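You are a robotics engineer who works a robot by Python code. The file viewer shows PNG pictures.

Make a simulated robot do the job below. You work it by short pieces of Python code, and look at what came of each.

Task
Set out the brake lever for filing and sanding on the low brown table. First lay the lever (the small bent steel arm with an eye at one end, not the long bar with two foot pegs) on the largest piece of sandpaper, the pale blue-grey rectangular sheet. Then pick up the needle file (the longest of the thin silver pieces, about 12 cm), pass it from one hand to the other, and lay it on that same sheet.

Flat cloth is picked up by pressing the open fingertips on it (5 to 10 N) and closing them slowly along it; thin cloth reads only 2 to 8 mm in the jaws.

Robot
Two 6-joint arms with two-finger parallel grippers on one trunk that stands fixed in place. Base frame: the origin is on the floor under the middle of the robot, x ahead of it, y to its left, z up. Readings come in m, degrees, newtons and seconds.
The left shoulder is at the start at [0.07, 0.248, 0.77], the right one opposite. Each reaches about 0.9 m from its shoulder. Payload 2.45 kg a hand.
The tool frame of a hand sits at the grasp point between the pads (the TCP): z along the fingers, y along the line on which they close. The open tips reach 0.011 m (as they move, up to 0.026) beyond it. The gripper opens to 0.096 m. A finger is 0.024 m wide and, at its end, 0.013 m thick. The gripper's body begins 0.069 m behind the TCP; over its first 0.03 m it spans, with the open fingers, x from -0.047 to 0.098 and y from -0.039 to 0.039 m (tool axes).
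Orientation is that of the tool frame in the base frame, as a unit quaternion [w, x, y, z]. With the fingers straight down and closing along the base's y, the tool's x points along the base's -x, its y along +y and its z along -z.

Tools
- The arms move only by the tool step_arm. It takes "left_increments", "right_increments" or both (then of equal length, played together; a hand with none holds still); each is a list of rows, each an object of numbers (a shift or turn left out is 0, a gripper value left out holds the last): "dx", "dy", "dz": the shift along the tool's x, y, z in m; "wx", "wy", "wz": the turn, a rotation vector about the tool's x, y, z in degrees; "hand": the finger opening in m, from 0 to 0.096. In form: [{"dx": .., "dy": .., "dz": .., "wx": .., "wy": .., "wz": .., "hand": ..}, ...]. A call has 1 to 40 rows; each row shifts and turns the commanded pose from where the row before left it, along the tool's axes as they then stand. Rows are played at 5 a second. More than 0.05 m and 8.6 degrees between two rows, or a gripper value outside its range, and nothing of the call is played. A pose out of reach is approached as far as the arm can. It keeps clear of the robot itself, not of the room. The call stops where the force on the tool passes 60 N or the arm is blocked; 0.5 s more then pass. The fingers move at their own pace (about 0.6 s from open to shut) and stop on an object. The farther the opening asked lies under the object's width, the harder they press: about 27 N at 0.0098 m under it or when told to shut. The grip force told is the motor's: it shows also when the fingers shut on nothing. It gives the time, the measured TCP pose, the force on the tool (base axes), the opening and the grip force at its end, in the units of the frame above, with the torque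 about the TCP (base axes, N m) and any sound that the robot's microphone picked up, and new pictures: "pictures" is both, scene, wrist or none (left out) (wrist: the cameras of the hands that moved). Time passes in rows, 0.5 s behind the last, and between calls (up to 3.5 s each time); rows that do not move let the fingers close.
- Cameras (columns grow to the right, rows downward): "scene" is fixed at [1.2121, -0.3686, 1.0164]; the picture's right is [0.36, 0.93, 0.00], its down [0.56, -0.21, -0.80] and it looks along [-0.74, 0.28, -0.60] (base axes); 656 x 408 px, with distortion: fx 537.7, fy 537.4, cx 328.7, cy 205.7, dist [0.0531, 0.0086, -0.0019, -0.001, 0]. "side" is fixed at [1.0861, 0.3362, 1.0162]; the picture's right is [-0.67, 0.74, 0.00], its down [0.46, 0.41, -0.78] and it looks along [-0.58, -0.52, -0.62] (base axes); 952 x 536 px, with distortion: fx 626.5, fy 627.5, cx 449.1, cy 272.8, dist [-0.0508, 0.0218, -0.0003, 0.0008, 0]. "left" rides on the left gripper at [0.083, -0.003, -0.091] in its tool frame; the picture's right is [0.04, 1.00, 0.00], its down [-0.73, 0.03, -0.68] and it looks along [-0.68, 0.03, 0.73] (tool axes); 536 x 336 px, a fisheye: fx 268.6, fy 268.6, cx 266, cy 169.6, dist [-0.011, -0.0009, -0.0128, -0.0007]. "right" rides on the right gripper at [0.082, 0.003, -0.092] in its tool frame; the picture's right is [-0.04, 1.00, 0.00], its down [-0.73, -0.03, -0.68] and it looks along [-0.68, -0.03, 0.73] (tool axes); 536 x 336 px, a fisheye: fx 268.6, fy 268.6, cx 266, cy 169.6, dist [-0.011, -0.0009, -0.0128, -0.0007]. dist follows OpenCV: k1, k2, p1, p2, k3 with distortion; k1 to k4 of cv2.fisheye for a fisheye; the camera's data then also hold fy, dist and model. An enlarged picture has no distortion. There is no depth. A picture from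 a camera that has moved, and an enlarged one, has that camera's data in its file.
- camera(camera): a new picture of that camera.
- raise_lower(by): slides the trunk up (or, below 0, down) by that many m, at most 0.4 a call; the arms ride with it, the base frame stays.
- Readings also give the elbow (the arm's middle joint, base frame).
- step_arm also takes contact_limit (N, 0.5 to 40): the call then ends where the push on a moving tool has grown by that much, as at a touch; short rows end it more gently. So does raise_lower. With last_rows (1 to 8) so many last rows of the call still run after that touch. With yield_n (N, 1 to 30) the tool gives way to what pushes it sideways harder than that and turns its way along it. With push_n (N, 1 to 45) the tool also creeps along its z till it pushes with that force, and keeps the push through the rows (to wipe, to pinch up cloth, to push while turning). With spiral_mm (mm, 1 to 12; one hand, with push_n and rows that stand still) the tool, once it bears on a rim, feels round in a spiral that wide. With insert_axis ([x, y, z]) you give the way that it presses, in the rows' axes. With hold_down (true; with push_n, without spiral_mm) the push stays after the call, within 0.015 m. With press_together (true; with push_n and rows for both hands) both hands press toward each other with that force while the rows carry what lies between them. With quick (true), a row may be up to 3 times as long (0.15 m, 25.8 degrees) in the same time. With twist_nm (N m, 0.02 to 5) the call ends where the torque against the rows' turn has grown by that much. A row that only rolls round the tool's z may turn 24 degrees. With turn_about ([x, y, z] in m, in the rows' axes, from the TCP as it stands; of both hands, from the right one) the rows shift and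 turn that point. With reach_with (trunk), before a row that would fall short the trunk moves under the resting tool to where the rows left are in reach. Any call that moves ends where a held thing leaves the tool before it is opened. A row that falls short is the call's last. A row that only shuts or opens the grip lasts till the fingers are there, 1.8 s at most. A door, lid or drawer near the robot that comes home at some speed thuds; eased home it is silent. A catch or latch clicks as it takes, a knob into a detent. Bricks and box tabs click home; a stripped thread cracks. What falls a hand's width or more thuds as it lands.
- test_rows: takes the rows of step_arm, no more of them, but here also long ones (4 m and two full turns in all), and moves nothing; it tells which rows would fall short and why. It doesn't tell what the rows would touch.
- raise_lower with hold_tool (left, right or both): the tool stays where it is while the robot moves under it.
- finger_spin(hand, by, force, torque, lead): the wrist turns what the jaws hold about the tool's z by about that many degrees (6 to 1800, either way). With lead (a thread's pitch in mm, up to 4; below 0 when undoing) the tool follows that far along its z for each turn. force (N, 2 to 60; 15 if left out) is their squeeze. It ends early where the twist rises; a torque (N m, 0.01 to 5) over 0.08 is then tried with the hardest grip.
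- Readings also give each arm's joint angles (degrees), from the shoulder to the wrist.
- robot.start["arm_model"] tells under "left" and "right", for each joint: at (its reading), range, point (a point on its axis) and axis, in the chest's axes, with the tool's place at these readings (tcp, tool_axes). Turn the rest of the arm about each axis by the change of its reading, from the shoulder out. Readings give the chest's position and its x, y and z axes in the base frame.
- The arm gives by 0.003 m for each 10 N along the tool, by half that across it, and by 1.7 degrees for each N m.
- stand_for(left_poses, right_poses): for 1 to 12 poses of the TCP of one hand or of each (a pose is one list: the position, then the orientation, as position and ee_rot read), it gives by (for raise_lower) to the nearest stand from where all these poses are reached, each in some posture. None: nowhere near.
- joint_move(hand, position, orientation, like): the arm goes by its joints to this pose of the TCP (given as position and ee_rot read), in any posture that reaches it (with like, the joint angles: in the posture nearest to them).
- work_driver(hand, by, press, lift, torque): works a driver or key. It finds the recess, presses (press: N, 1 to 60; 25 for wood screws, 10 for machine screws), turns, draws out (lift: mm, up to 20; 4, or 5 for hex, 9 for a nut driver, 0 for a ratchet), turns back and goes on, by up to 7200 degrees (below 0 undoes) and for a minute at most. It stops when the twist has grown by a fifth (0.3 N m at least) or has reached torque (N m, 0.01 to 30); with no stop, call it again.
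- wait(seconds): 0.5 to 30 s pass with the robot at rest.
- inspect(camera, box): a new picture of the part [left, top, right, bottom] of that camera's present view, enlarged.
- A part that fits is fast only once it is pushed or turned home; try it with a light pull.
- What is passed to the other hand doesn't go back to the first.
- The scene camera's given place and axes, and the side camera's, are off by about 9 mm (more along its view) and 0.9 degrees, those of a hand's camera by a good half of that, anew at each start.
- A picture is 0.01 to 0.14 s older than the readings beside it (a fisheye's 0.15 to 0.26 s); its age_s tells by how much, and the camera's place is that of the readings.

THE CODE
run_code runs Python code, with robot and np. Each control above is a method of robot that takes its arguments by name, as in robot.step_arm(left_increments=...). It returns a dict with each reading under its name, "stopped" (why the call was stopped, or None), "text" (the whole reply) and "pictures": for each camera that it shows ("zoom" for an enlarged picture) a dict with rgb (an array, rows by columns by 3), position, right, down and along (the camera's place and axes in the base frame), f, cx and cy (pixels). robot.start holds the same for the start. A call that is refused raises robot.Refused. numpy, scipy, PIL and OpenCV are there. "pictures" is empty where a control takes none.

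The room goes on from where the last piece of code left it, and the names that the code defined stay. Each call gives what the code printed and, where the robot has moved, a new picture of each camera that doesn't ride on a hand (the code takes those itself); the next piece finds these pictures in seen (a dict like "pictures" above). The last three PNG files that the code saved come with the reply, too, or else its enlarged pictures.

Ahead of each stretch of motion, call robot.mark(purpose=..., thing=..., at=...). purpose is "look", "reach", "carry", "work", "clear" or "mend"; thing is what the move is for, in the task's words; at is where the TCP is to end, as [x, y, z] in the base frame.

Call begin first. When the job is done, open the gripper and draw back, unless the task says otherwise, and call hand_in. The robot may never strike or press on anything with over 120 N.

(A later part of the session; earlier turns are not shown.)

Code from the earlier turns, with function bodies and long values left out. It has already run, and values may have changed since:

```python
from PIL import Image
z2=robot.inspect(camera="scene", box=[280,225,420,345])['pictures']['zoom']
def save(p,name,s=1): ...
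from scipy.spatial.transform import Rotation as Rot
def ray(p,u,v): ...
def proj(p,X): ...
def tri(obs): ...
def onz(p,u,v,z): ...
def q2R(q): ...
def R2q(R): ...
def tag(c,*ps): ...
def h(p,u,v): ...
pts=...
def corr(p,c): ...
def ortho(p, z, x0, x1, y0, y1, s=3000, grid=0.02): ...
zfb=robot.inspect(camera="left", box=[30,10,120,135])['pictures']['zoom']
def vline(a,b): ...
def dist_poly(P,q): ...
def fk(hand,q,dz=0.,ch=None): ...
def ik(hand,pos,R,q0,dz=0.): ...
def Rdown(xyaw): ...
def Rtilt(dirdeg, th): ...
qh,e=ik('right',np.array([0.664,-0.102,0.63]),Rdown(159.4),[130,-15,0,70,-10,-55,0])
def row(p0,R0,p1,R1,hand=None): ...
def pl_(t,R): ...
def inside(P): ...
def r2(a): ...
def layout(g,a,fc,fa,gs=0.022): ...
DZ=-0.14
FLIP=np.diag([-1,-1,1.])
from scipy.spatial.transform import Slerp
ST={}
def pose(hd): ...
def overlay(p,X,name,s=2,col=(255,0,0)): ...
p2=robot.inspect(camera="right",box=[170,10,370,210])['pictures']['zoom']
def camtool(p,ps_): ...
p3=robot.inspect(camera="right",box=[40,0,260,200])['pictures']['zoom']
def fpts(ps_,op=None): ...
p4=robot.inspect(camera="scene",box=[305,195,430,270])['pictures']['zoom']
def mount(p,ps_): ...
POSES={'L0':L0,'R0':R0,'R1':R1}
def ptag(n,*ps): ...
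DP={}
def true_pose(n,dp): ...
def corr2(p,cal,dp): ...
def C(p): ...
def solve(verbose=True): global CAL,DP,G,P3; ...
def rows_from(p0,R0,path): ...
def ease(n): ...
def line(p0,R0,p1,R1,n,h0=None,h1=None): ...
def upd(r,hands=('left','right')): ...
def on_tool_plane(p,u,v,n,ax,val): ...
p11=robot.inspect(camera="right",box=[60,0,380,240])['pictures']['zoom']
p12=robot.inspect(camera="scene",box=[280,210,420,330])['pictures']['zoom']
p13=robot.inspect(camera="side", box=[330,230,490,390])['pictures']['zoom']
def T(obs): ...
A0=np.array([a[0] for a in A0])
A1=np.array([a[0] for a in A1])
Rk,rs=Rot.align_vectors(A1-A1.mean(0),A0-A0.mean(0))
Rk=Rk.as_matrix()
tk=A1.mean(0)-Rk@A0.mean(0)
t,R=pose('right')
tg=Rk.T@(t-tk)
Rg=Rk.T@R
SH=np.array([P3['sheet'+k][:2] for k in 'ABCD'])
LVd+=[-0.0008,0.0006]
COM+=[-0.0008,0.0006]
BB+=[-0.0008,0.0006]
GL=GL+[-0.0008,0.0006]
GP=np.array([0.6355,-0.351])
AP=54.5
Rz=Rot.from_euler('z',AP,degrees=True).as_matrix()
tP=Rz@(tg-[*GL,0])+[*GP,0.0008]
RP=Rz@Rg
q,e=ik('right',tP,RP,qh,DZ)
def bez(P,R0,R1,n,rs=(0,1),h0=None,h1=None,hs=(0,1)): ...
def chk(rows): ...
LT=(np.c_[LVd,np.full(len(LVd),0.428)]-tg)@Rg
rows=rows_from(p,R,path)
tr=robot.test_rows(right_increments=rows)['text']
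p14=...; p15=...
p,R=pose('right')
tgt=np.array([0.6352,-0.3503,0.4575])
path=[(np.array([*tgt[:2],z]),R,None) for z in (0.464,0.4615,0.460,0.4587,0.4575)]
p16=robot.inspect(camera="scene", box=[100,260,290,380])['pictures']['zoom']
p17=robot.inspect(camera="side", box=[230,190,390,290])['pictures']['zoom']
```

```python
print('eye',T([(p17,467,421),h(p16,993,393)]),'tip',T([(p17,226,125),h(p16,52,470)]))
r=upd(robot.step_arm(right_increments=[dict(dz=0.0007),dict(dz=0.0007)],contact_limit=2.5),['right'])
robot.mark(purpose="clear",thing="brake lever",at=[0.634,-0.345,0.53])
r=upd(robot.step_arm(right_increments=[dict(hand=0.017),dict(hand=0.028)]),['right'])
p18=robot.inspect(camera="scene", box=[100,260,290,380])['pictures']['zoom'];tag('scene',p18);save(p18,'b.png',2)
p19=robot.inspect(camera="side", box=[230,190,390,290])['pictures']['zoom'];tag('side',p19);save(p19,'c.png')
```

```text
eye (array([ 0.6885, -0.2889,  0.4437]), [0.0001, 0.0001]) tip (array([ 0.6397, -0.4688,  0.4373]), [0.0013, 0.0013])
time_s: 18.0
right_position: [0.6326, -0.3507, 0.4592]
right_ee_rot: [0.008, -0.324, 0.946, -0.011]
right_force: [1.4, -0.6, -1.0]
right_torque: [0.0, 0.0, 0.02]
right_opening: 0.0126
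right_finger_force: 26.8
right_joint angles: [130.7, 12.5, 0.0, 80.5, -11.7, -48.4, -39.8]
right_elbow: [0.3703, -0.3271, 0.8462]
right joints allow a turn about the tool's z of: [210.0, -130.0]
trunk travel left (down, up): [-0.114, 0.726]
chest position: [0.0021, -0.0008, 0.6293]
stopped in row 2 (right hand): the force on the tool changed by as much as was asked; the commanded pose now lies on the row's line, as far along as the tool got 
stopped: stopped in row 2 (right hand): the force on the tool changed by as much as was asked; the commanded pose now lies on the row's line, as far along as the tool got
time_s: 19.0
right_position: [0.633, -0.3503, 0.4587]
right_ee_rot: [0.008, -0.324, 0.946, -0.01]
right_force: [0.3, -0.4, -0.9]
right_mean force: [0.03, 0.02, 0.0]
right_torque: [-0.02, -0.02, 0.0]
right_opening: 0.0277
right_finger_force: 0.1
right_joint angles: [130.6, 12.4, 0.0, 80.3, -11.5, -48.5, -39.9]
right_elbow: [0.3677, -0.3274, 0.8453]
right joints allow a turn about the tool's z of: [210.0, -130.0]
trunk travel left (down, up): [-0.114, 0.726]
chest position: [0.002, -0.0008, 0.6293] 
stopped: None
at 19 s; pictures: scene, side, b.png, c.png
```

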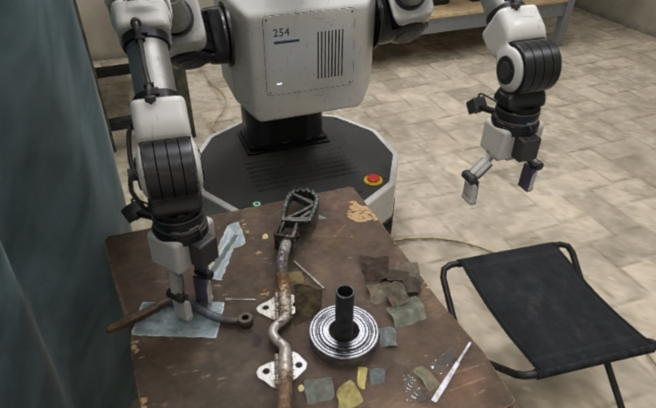

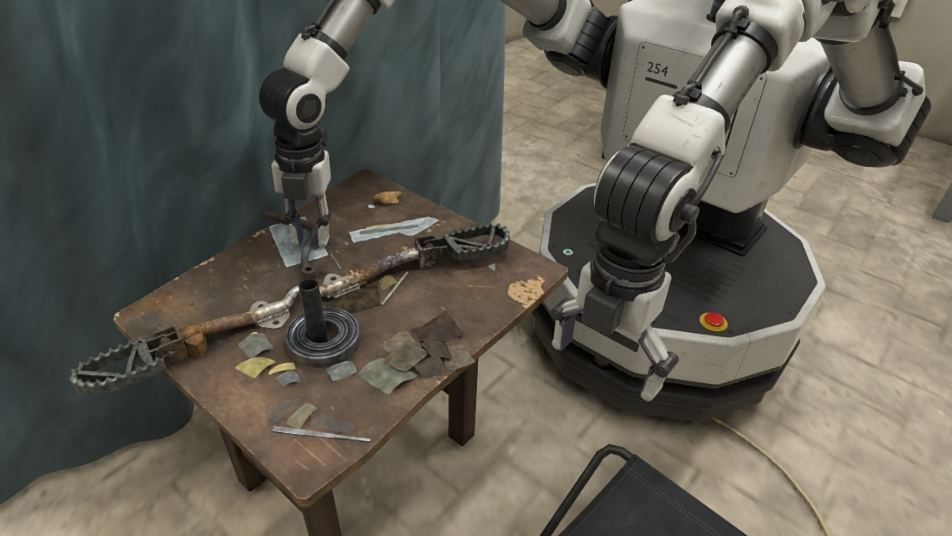

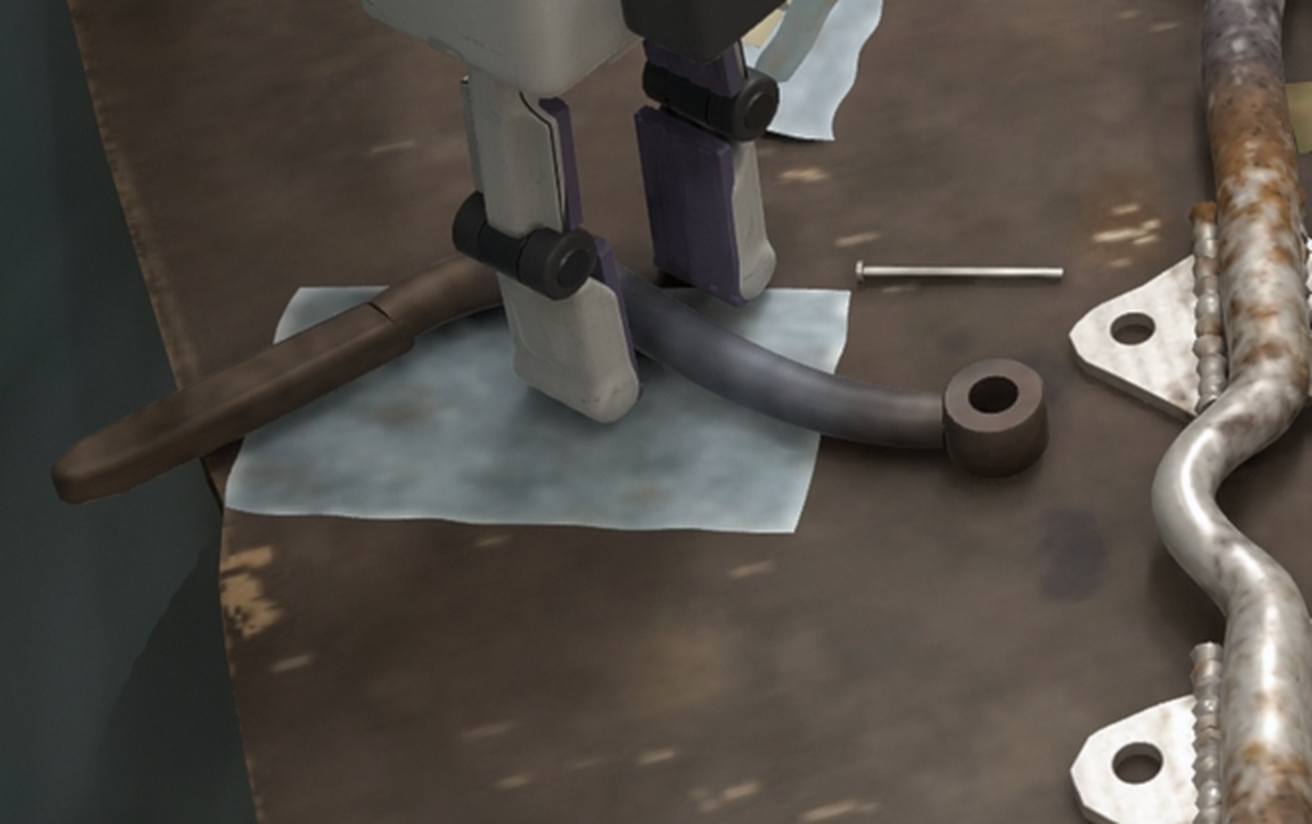

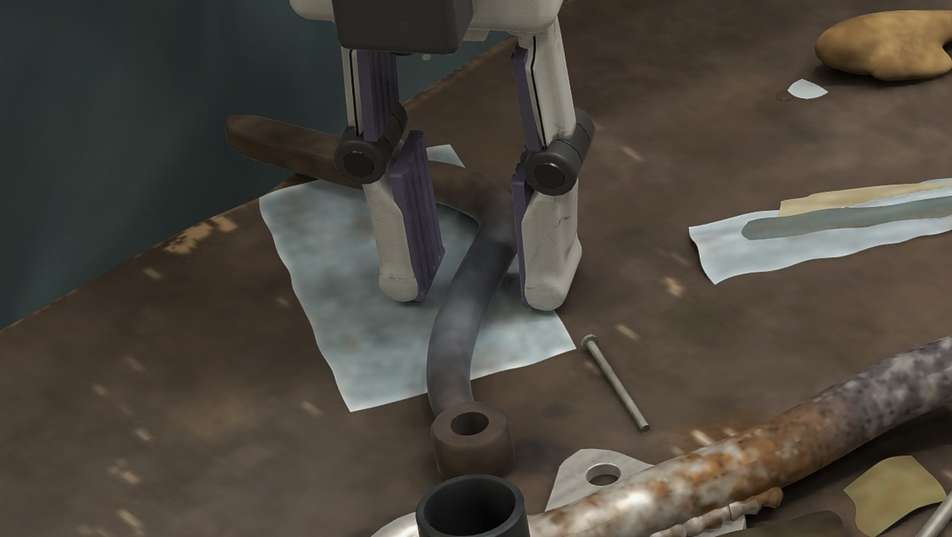

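```python
p,R=pose('right')
robot.mark(purpose="clear",thing="brake lever",at=[0.640,-0.315,0.56])
rows=rows_from(p,R,bez([p,p+[0,0,0.06],[0.640,-0.315,0.56]],R,Rdown(230),7,rs=(0.3,1)));chk(rows)
r=upd(robot.step_arm(right_increments=rows),['right'])
ZT=0.4280
fd=(P3['fileW']-P3['fileT'])*[1,1,0];fd/=np.linalg.norm(fd);fang=np.degrees(np.arctan2(fd[1],fd[0]));print(fd,fang)
TH=76
RF=Rtilt(fang,TH)@FLIP
cF=P3['fileT']+fd*0.020;cF[2]=ZT
tF=cF-RF@[-0.012,0,0.026];print(tF)
p,R=pose('left')
pre=tF+[0,0,0.016]-fd*0.006
path=bez([p,[0.74,0.09,0.52],pre+[0,0,0.04]-fd*0.02,pre],R,RF,25,rs=(0,0.97),h0=0.096,h1=0.020,hs=(0.2,0.75))
rows=rows_from(p,R,path);chk(rows)
tr=robot.test_rows(left_increments=rows)['text'];print(tr)
q=np.array(ST['left_joint angles'])
for a,b,hd in path[::3]:
    q,e=ik('left',a,b,q,DZ);print(q.round(0),round(e,4),a,round(hd,3))
```

```text
7 rows; max 0.0207 3.3
time_s: 20.7
right_position: [0.6404, -0.3156, 0.5592]
right_ee_rot: [0.0, -0.424, 0.906, -0.001]
right_force: [-0.9, -0.2, 0.0]
right_torque: [0.01, 0.01, 0.01]
right_opening: 0.0277
right_finger_force: 0.0
right_joint angles: [137.0, 7.7, 0.0, 73.6, -6.4, -63.1, -52.5]
right_elbow: [0.3459, -0.297, 0.8822]
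right joints allow a turn about the tool's z of: [220.0, -120.0]
trunk travel left (down, up): [-0.114, 0.726]
chest position: [0.002, -0.0006, 0.6293] 
stopped: None
[ 0.5618 -0.8273 -0.    ] -55.82211897252085
[ 0.8241 -0.0085  0.4459]
25 rows; max 0.0141 7.47
every row is in reach
[134. -11.   0.  76.  11. -58.   4.] 0.0 [0.6307 0.1518 0.5172] 0.096
[130.  -9.   0.  68.  16. -65.  10.] 0.0 [0.6498 0.1405 0.5174] 0.096
[123.  -6.   0.  56.  24. -73.  20.] 0.0 [0.677  0.1231 0.5169] 0.093
[116.  -3.   0.  45.  36. -77.  32.] 0.0 [0.7087 0.1007 0.5148] 0.073
[110.  -2.   0.  39.  50. -75.  45.] 0.0 [0.7415 0.0751 0.5103] 0.051
[107.  -2.   0.  40.  66. -67.  53.] 0.0 [0.772  0.0484 0.5026] 0.029
[105.  -4.   0.  45.  83. -58.  56.] 0.0 [0.7971 0.0239 0.4909] 0.02
[103.  -7.   0.  48. 100. -51.  54.] 0.0 [0.8139 0.0053 0.4759] 0.02
[101.  -8.   0.  47. 106. -49.  54.] 0.0 [ 0.8208 -0.0035  0.4619] 0.02
at 21 s; pictures: scene, side
```

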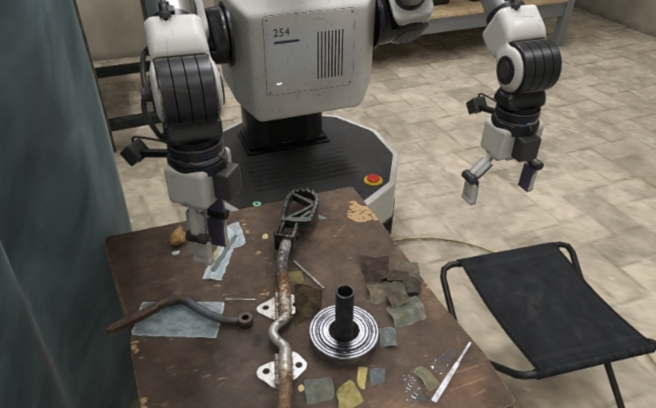

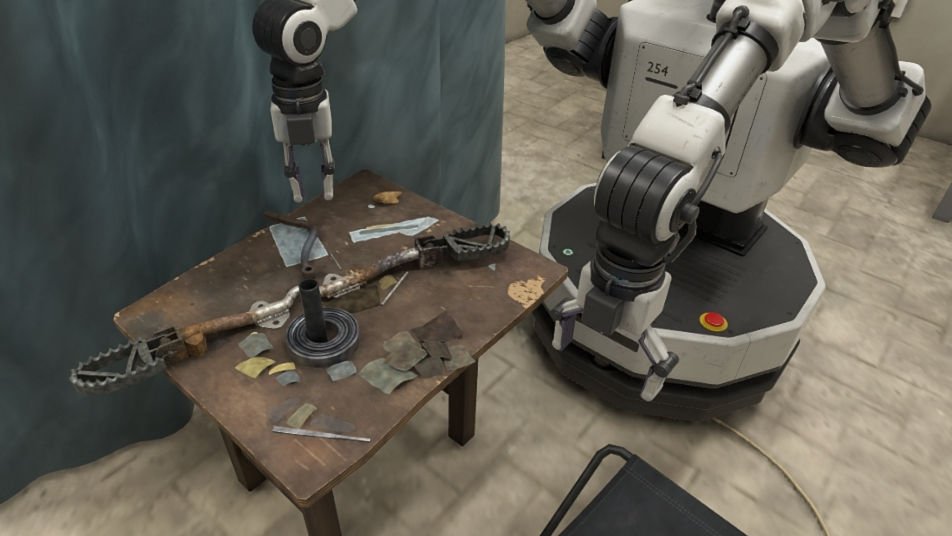

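```python
robot.mark(purpose="reach",thing="needle file",at=[float(v) for v in tF])
r=upd(robot.step_arm(left_increments=rows),['left'])
POSES['L2']=pose('left')
p20=robot.inspect(camera="left",box=[170,70,370,230])['pictures']['zoom'];tag('left',p20);ptag('L2',p20)
FP=np.array([P3[k] for k in('fileT','filemid','filemid2','fileW','green')])
overlay(p20,FP,'a.png')
def fpts(ps_,op):
    t,R=ps_;return np.array([t+R@(np.array(g)*[sx,sy,1]) for g in ([.0134,op/2+.0131,-.0205],[.012,op/2+.0005,.0265]) for sx in(-1,1) for sy in (-1,1)])
p21=robot.inspect(camera="scene",box=[410,300,520,390])['pictures']['zoom'];tag('scene',p21);overlay(p21,np.vstack([FP,fpts(POSES['L2'],ST['left_opening'])]),'b.png')
p22=robot.inspect(camera="side",box=[290,380,450,470])['pictures']['zoom'];tag('side',p22);overlay(p22,np.vstack([FP,fpts(POSES['L2'],ST['left_opening'])]),'c.png',1)
print(np.degrees(Rot.from_matrix(RF.T@POSES['L2'][1]).as_rotvec()),POSES['L2'][0]-pre)
```

```text
time_s: 26.8
left_position: [0.8203, -0.0052, 0.465]
left_ee_rot: [0.287, 0.696, -0.369, 0.544]
left_force: [0.1, -0.3, -0.9]
left_torque: [-0.04, -0.04, -0.01]
left_opening: 0.0201
left_finger_force: 0.1
left_joint angles: [102.8, -8.3, 0.0, 49.9, 107.1, -49.3, 52.1]
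left_elbow: [0.4398, 0.1926, 0.6829]
left joints allow a turn about the tool's z of: [220.0, -120.0]
trunk travel left (down, up): [-0.114, 0.726]
chest position: [0.0023, -0.0007, 0.6293] 
stopped: None
[ 0.0736 -0.0368  0.098 ] [-0.0005 -0.0017  0.0031]
at 27 s; pictures: scene, side, a.png, b.png, c.png
```

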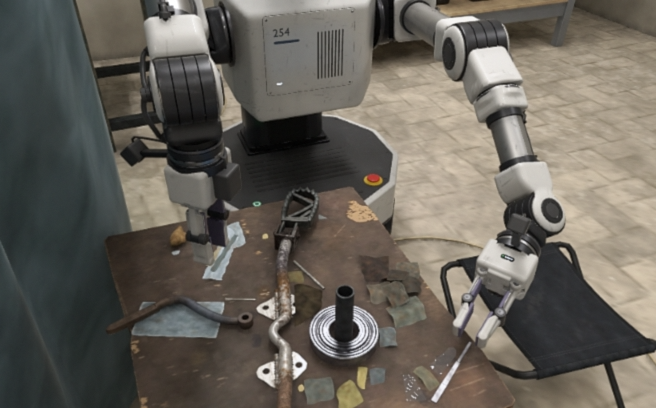

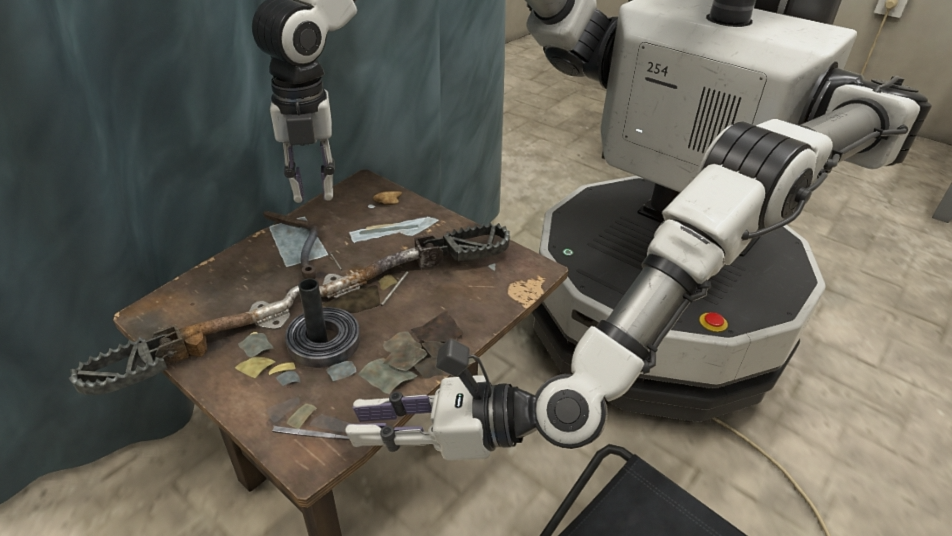

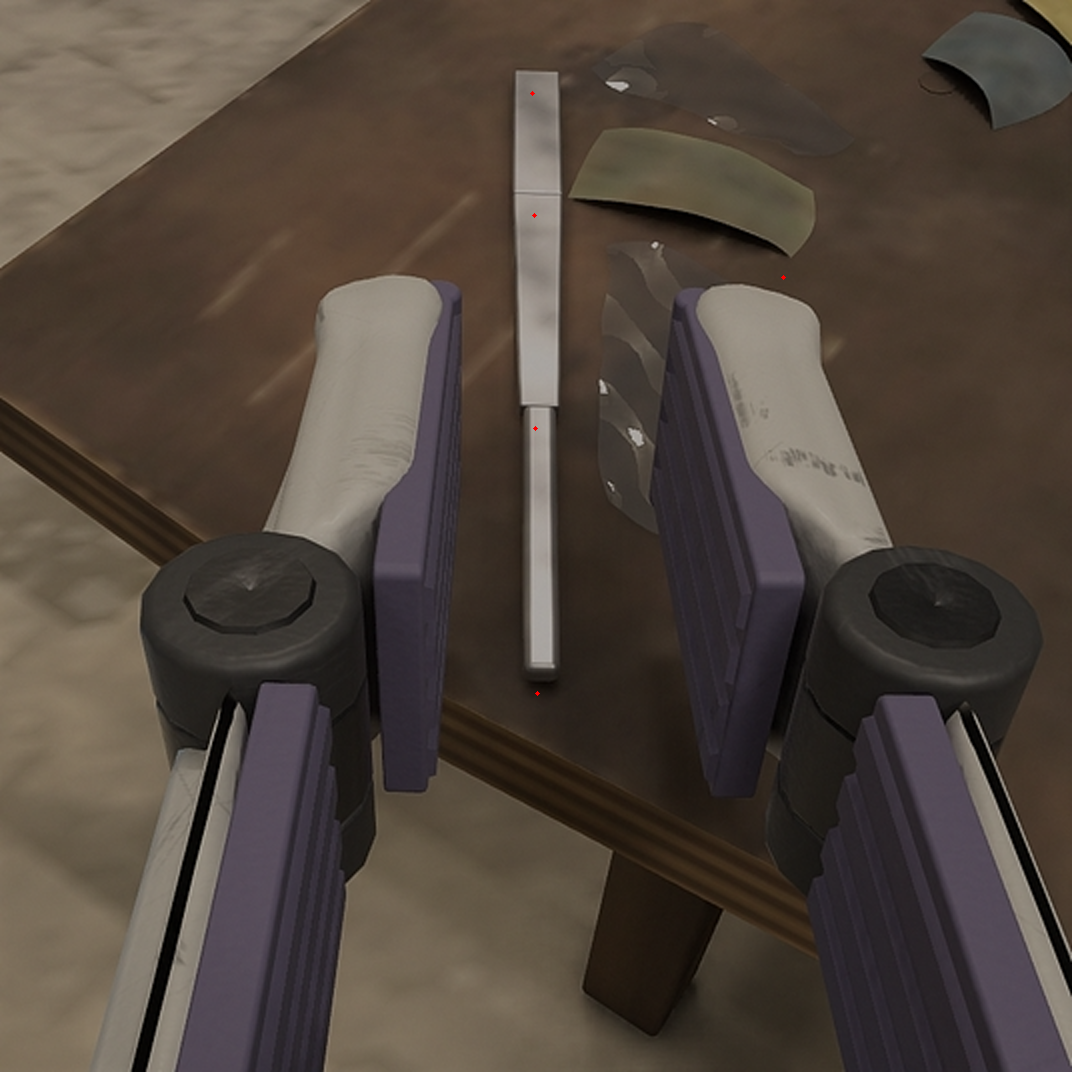

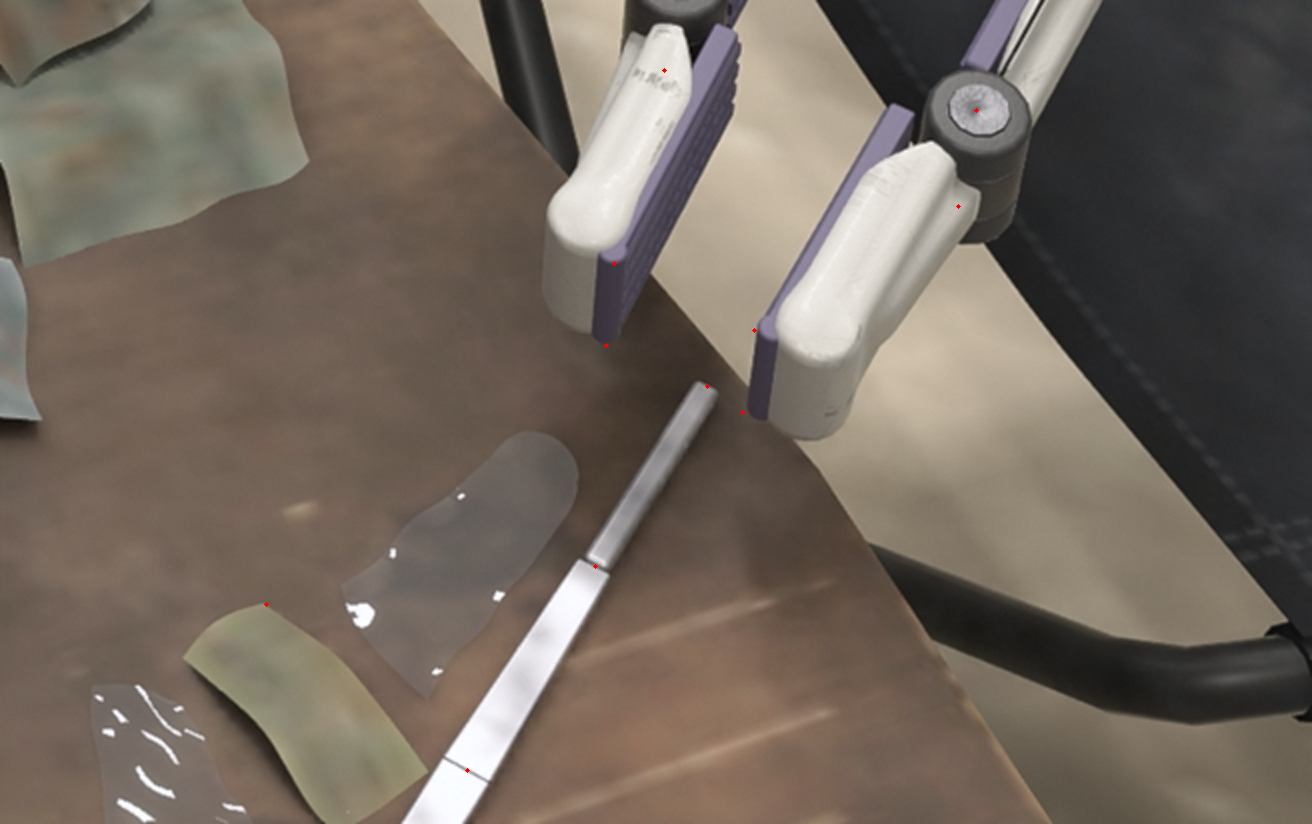

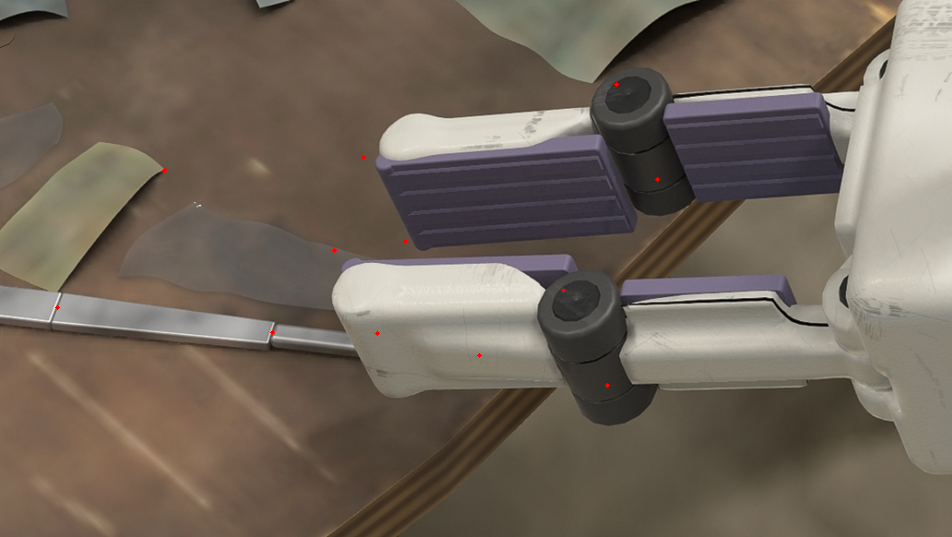

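```python
pts['fileT']+=[h(p20,542,667)];pts['filemid']+=[h(p20,540,406)];pts['filemid2']+=[h(p20,538,193)];pts['fileW']+=[h(p20,537,71)];pts['green']+=[h(p20,790,256)]
pts['kn1']=[h(p20,250,587),h(p21,978,108),(p22,574,299)]
pts['kn2']=[h(p20,938,601),(p22,628,94)]
solve()
t,R=true_pose('L2',DP)
for k in('kn1','kn2','fileT','filemid','fileW'): print(k,R.T@(P3[k]-t))
km=(P3['kn1']+P3['kn2'])/2;t2=km-R@[0.0134,0,-0.0205];print('tcp by knuckles',t2,'read',POSES['L2'][0])
corner=t2+R@[-0.012,0,0.026];fd=(P3['fileW']-P3['fileT'])*[1,1,0];fd/=np.linalg.norm(fd);fn=np.array([-fd[1],fd[0],0])
print(corner,(corner-P3['fileT'])@fd,(corner-P3['fileT'])@fn,np.degrees(np.arctan2(fd[1],fd[0])))
```

```text
cost 18.796375621100765 G [ 0.0133  0.0611 -0.0367  0.0121  0.0485  0.0104]
scene [-0.0003 -0.0008  0.0059] [ 0.914   0.2025 -0.5858]
side [-0.0012  0.0032  0.0091] [-0.5239  0.3242  0.0464]
left [-0.0052  0.0063  0.0113] [ 0.0701 -0.1239  0.4979]
right [ 0.0014 -0.0006  0.0065] [-0.3716  0.3454 -0.0338]
L0 [-0.      0.      0.0001] [ 0.0188  0.0022 -0.0571]
R0 [0.0003 0.0005 0.0005] [-0.0884 -0.0529  0.05  ]
R1 [ 0.0001 -0.0006  0.0006] [ 0.0266 -0.0387 -0.0237]
R2 [-0.  0. -0.] [-0. -0.  0.]
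R3 [ 0.  0. -0.] [ 0. -0.  0.]
R4 [ 0. -0. -0.] [-0.  0. -0.]
R5 [ 0. -0.  0.] [0. 0. 0.]
L2 [-0.0001  0.0005 -0.0008] [ 0.009  -0.0116  0.008 ]
sheetA [ 0.595  -0.4187  0.4301]
sheetB [ 0.6364 -0.3088  0.43  ]
sheetC [ 0.6972 -0.3328  0.4303]
sheetD [ 0.6515 -0.4385  0.43  ]
nailtip [ 0.6482 -0.2651  0.431 ]
eye [ 0.7429 -0.1087  0.4436]
pin1 [ 0.5881 -0.1868  0.4321]
pin2 [ 0.6625 -0.1629  0.4324]
tube [ 0.7651 -0.1729  0.5274]
hole [ 0.6706 -0.2558  0.4338]
fileW [ 0.8881 -0.1032  0.4321]
fileT [ 0.8257 -0.0111  0.4323]
filemid [ 0.8479 -0.0439  0.4321]
filemid2 [ 0.8713 -0.0786  0.4321]
strip1 [ 0.5751 -0.3303  0.4299]
strip2 [ 0.5893 -0.3028  0.43  ]
tri [ 0.4979 -0.0951  0.4304]
button [ 0.1746 -0.1531  0.2552]
green [ 0.8362 -0.0905  0.4302]
kn1 [0.8292 0.0228 0.4828]
kn2 [ 0.7913 -0.0025  0.4832]
kn1 [ 0.0137 -0.0229 -0.0217]
kn2 [ 0.0141  0.0227 -0.0222]
fileT [-0.0288 -0.0009  0.0158]
filemid [-0.0195 -0.0008  0.0543]
fileW [-0.0021 -0.0006  0.1238]
tcp by knuckles [ 0.8196 -0.0036  0.465 ] read [ 0.8203 -0.0052  0.465 ]
[ 0.8322 -0.022   0.4471] 0.012720226235388403 -0.0007448920793233313 -55.88385919670079
at 27 s; pictures: none, as the robot has not moved
```

```python
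p,R=pose('left')
sh=fd*0.0075+fn*0.0007
path=[(p+sh*f+[0,0,-d],R,None) for f,d in [(0.45,0.005),(0.85,0.010),(1,0.014),(1,0.016),(1,0.0172),(1,0.0182),(1,0.0192),(1,0.0202),(1,0.0212)]]
r=upd(robot.step_arm(left_increments=rows_from(p,R,path),contact_limit=3),['left'])
POSES['L3']=pose('left')
p23=robot.inspect(camera="left",box=[190,80,350,220])['pictures']['zoom'];tag('left',p23);ptag('L3',p23);save(p23,'a.png',2)
p24=robot.inspect(camera="scene",box=[425,320,505,375])['pictures']['zoom'];tag('scene',p24);save(p24,'b.png',2)
p25=robot.inspect(camera="side",box=[290,380,450,470])['pictures']['zoom'];tag('side',p25);save(p25,'c.png')
```

```text
time_s: 28.8
left_position: [0.824, -0.0095, 0.4481]
left_ee_rot: [0.288, 0.696, -0.369, 0.544]
left_force: [-0.7, 0.0, 1.0]
left_torque: [-0.04, 0.01, -0.04]
left_opening: 0.0201
left_finger_force: 0.4
left_joint angles: [99.3, -8.5, 0.0, 45.1, 106.0, -48.5, 53.6]
left_elbow: [0.4404, 0.1917, 0.66]
left joints allow a turn about the tool's z of: [220.0, -110.0]
trunk travel left (down, up): [-0.114, 0.726]
chest position: [0.0022, -0.0007, 0.6293]
stopped in row 7 (left hand): the force on the tool changed by as much as was asked; the commanded pose now lies on the row's line, as far along as the tool got 
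stopped: stopped in row 7 (left hand): the force on the tool changed by as much as was asked; the commanded pose now lies on the row's line, as far along as the tool got
at 29 s; pictures: scene, side, a.png, b.png, c.png
```

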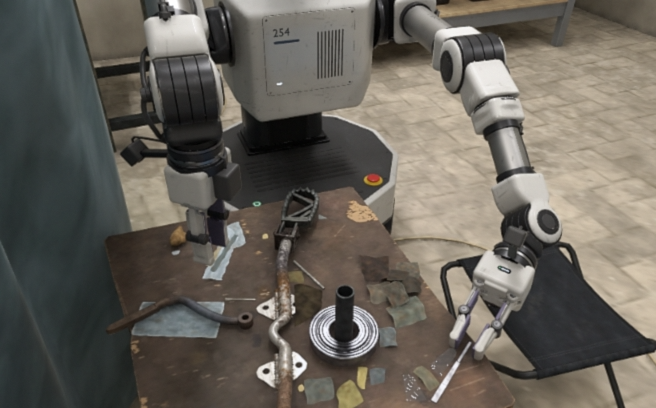

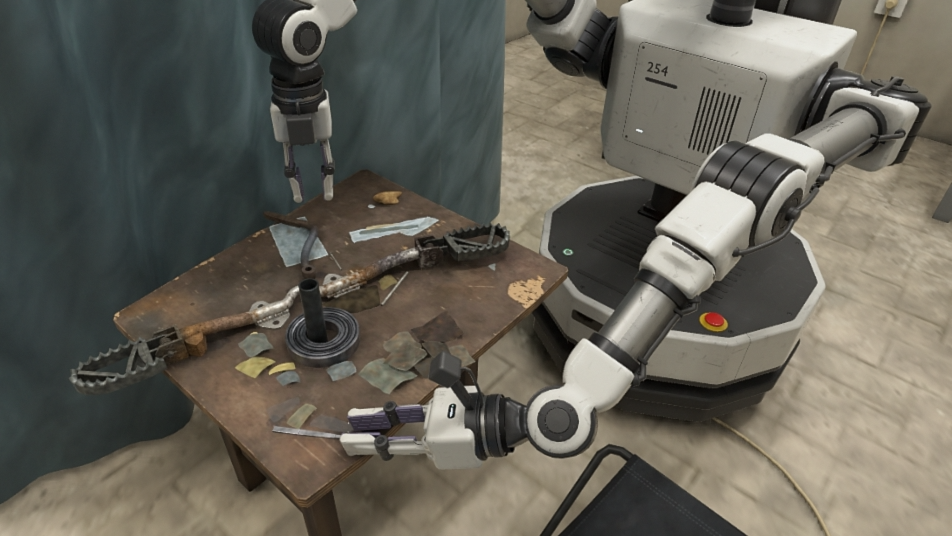

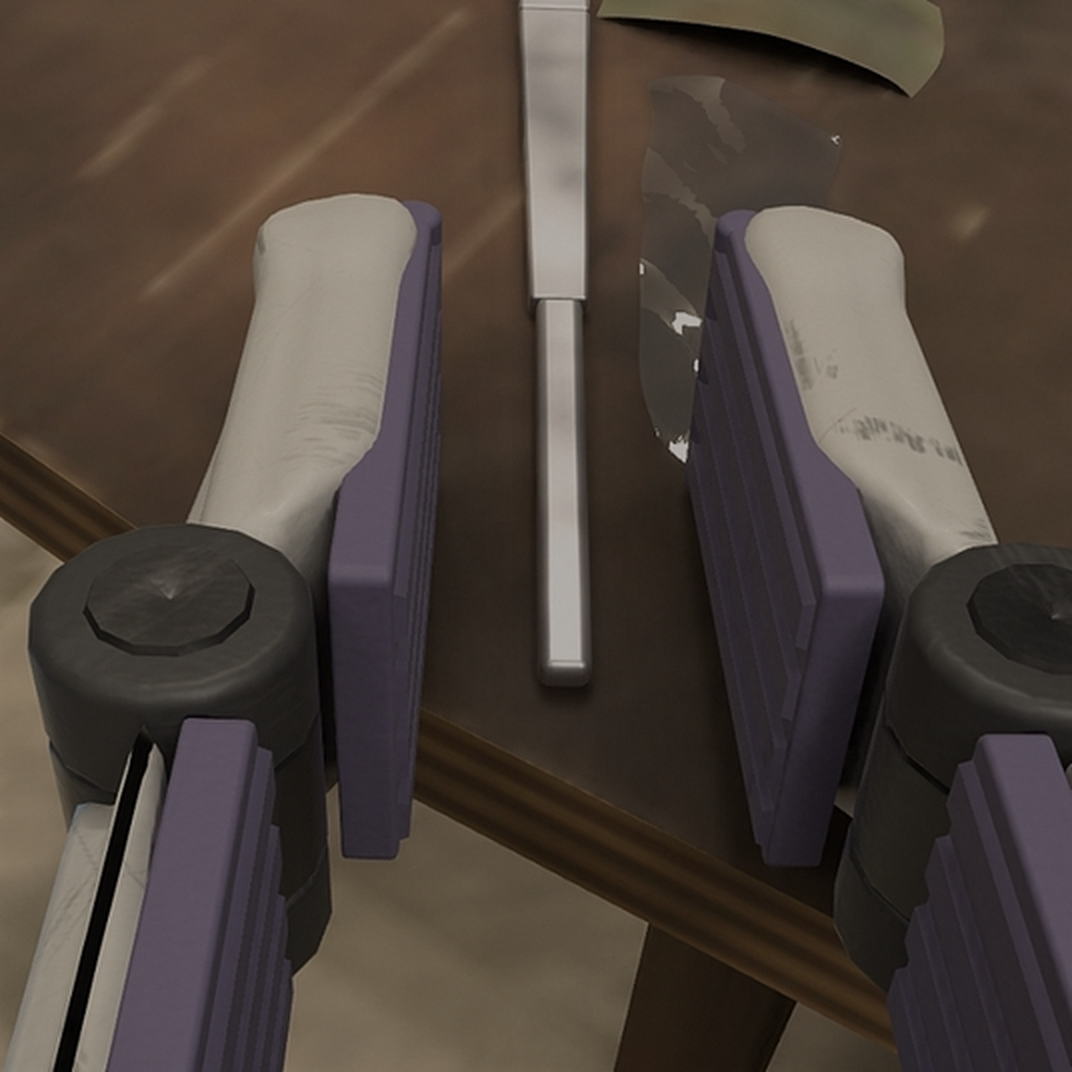

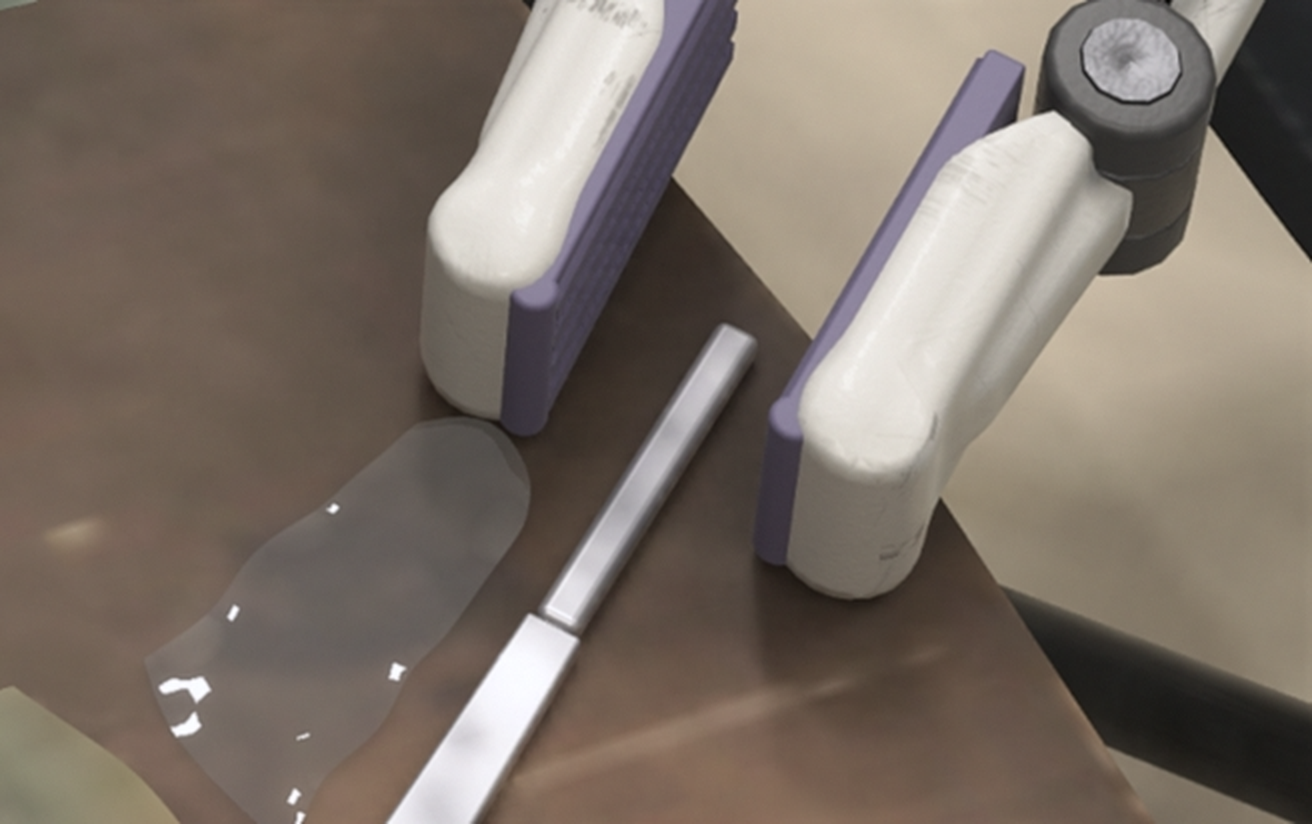

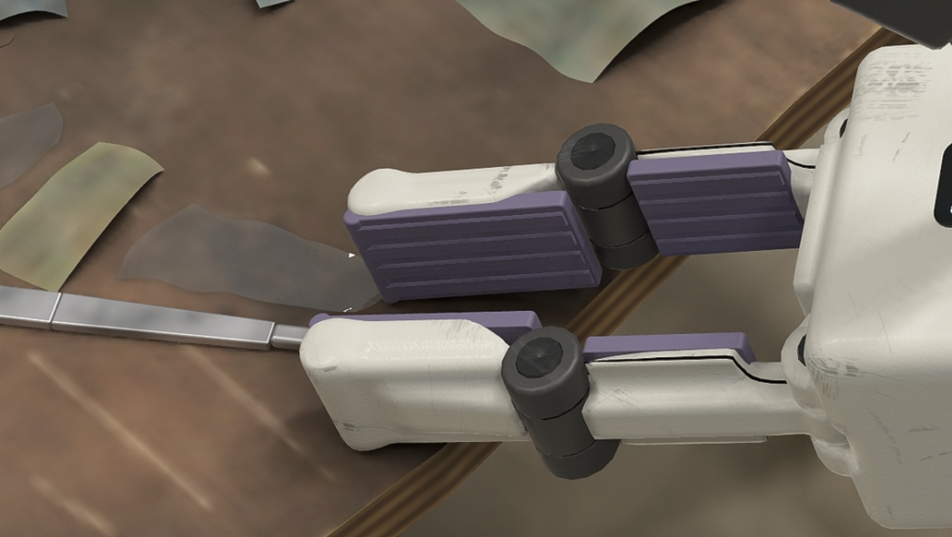

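```python
k1=T([h(p23,168,592),h(p24,1131,58),(p25,541,355)]);print(k1)
p,R=pose('left');print('corner',k1[0]+R@[-0.0134-0.012,0.0229,0.0468])
d=R.T@[0,0,-0.0003]
r=upd(robot.step_arm(left_increments=[dict(dx=float(d[0]),dy=float(d[1]),dz=float(d[2]),hand=0.013),dict(hand=0.0)]),['left'])
POSES['L4']=pose('left')
p26=robot.inspect(camera="left",box=[170,70,370,230])['pictures']['zoom'];tag('left',p26);ptag('L4',p26);save(p26,'a.png',2)
p27=robot.inspect(camera="scene",box=[425,320,505,375])['pictures']['zoom'];tag('scene',p27);save(p27,'b.png',2)
```

```text
(array([0.8336, 0.0178, 0.4663]), [0.0002, 0.0001, 0.0002])
corner [ 0.8368 -0.0276  0.4304]
time_s: 29.8
left_position: [0.824, -0.0098, 0.4477]
left_ee_rot: [0.289, 0.695, -0.369, 0.544]
left_force: [-0.6, 0.4, 2.8]
left_torque: [-0.06, -0.04, 0.01]
left_opening: 0.0039
left_finger_force: 24.5
left_joint angles: [99.1, -8.5, 0.0, 44.8, 105.8, -48.5, 53.9]
left_elbow: [0.4429, 0.1907, 0.6559]
left joints allow a turn about the tool's z of: [220.0, -110.0]
trunk travel left (down, up): [-0.114, 0.726]
chest position: [0.002, -0.0007, 0.6293] 
stopped: None
at 30 s; pictures: scene, side, a.png, b.png
```

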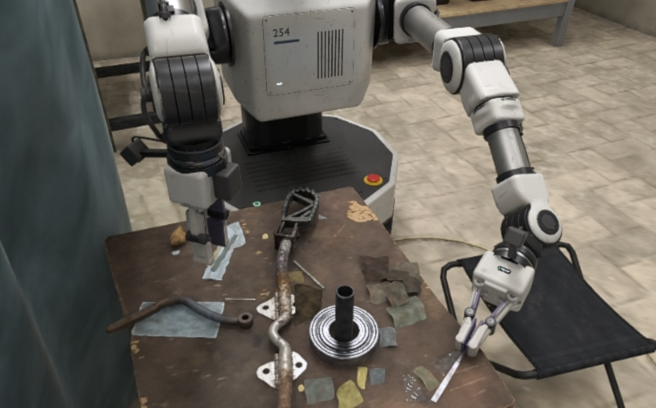

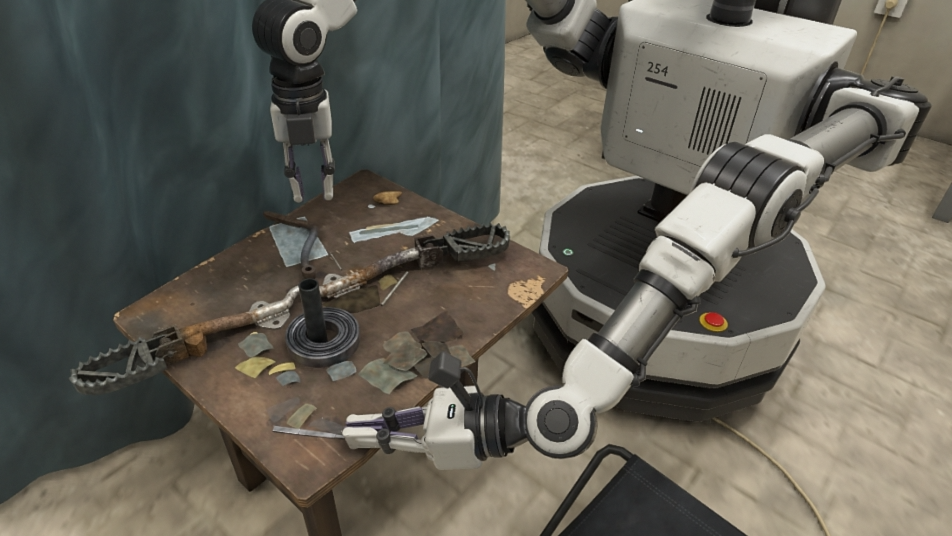

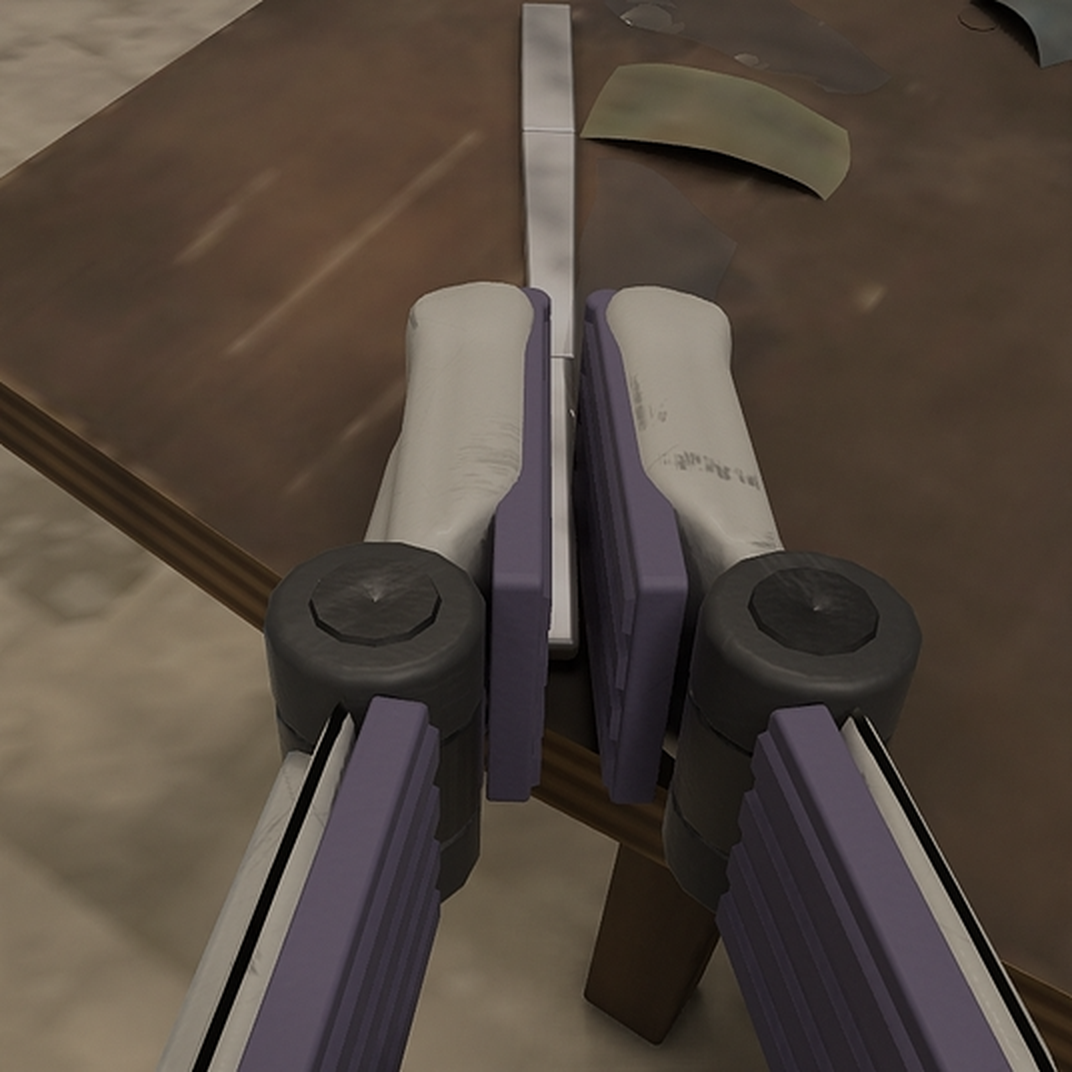

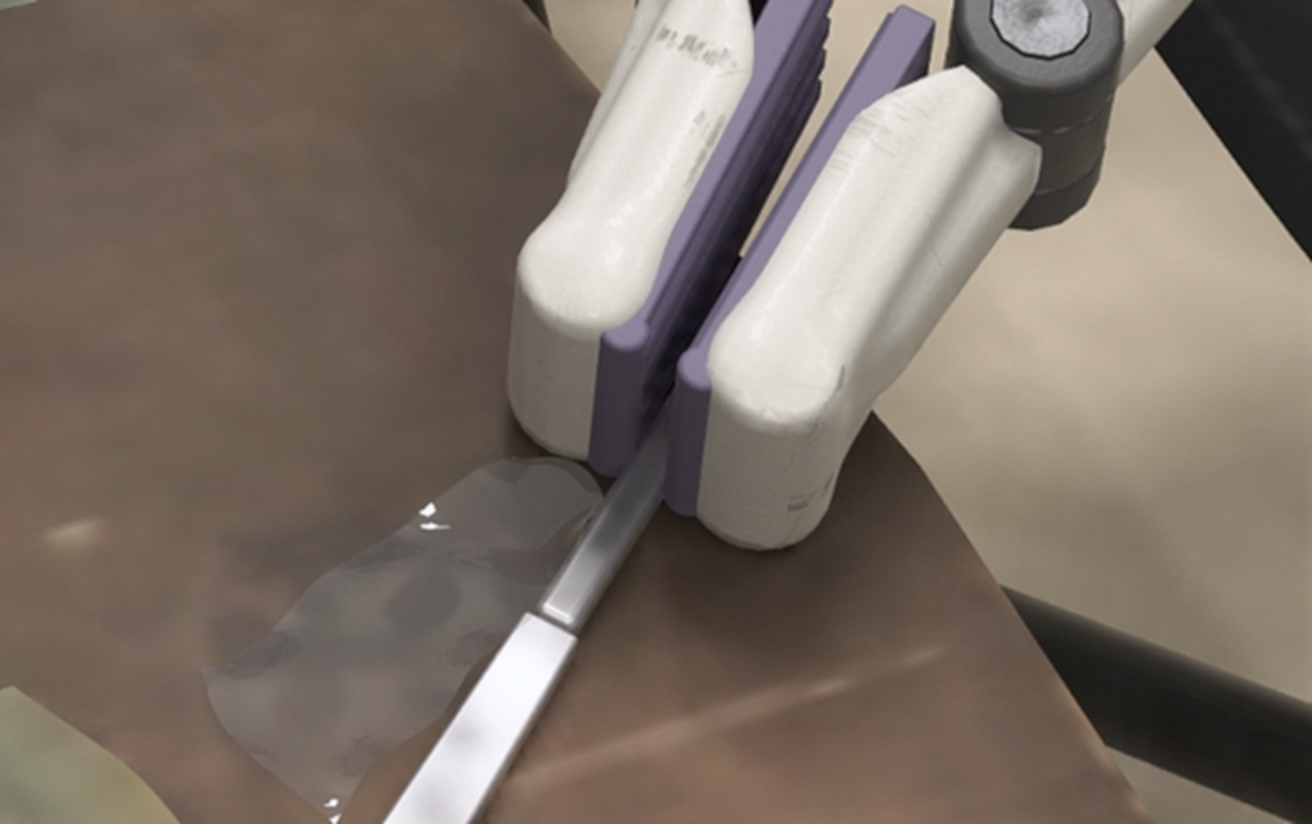

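```python
robot.mark(purpose="carry",thing="needle file",at=[0.66,-0.105,0.58])
p,R=pose('left')
path=[(p+[0,0,d],R,None) for d in (0.002,0.006,0.011)]
r=upd(robot.step_arm(left_increments=rows_from(p,R,path)),['left'])
POSES['L5']=pose('left')
p28=robot.inspect(camera="left",box=[170,60,370,220])['pictures']['zoom'];tag('left',p28);ptag('L5',p28);save(p28,'a.png',2)
p29=robot.inspect(camera="scene",box=[400,325,510,408])['pictures']['zoom'];tag('scene',p29);save(p29,'b.png',2)
p30=robot.inspect(camera="side",box=[255,380,415,470])['pictures']['zoom'];tag('side',p30);save(p30,'c.png')
```

```text
time_s: 30.9
left_position: [0.8244, -0.0104, 0.4582]
left_ee_rot: [0.289, 0.696, -0.369, 0.544]
left_force: [0.1, -0.4, 0.6]
left_torque: [0.0, -0.01, 0.01]
left_opening: 0.0039
left_finger_force: 24.9
left_joint angles: [100.7, -8.6, 0.0, 46.3, 105.8, -48.5, 54.1]
left_elbow: [0.4394, 0.19, 0.6662]
left joints allow a turn about the tool's z of: [220.0, -110.0]
trunk travel left (down, up): [-0.114, 0.726]
chest position: [0.0024, -0.0007, 0.6293] 
stopped: None
at 31 s; pictures: scene, side, a.png, b.png, c.png
```

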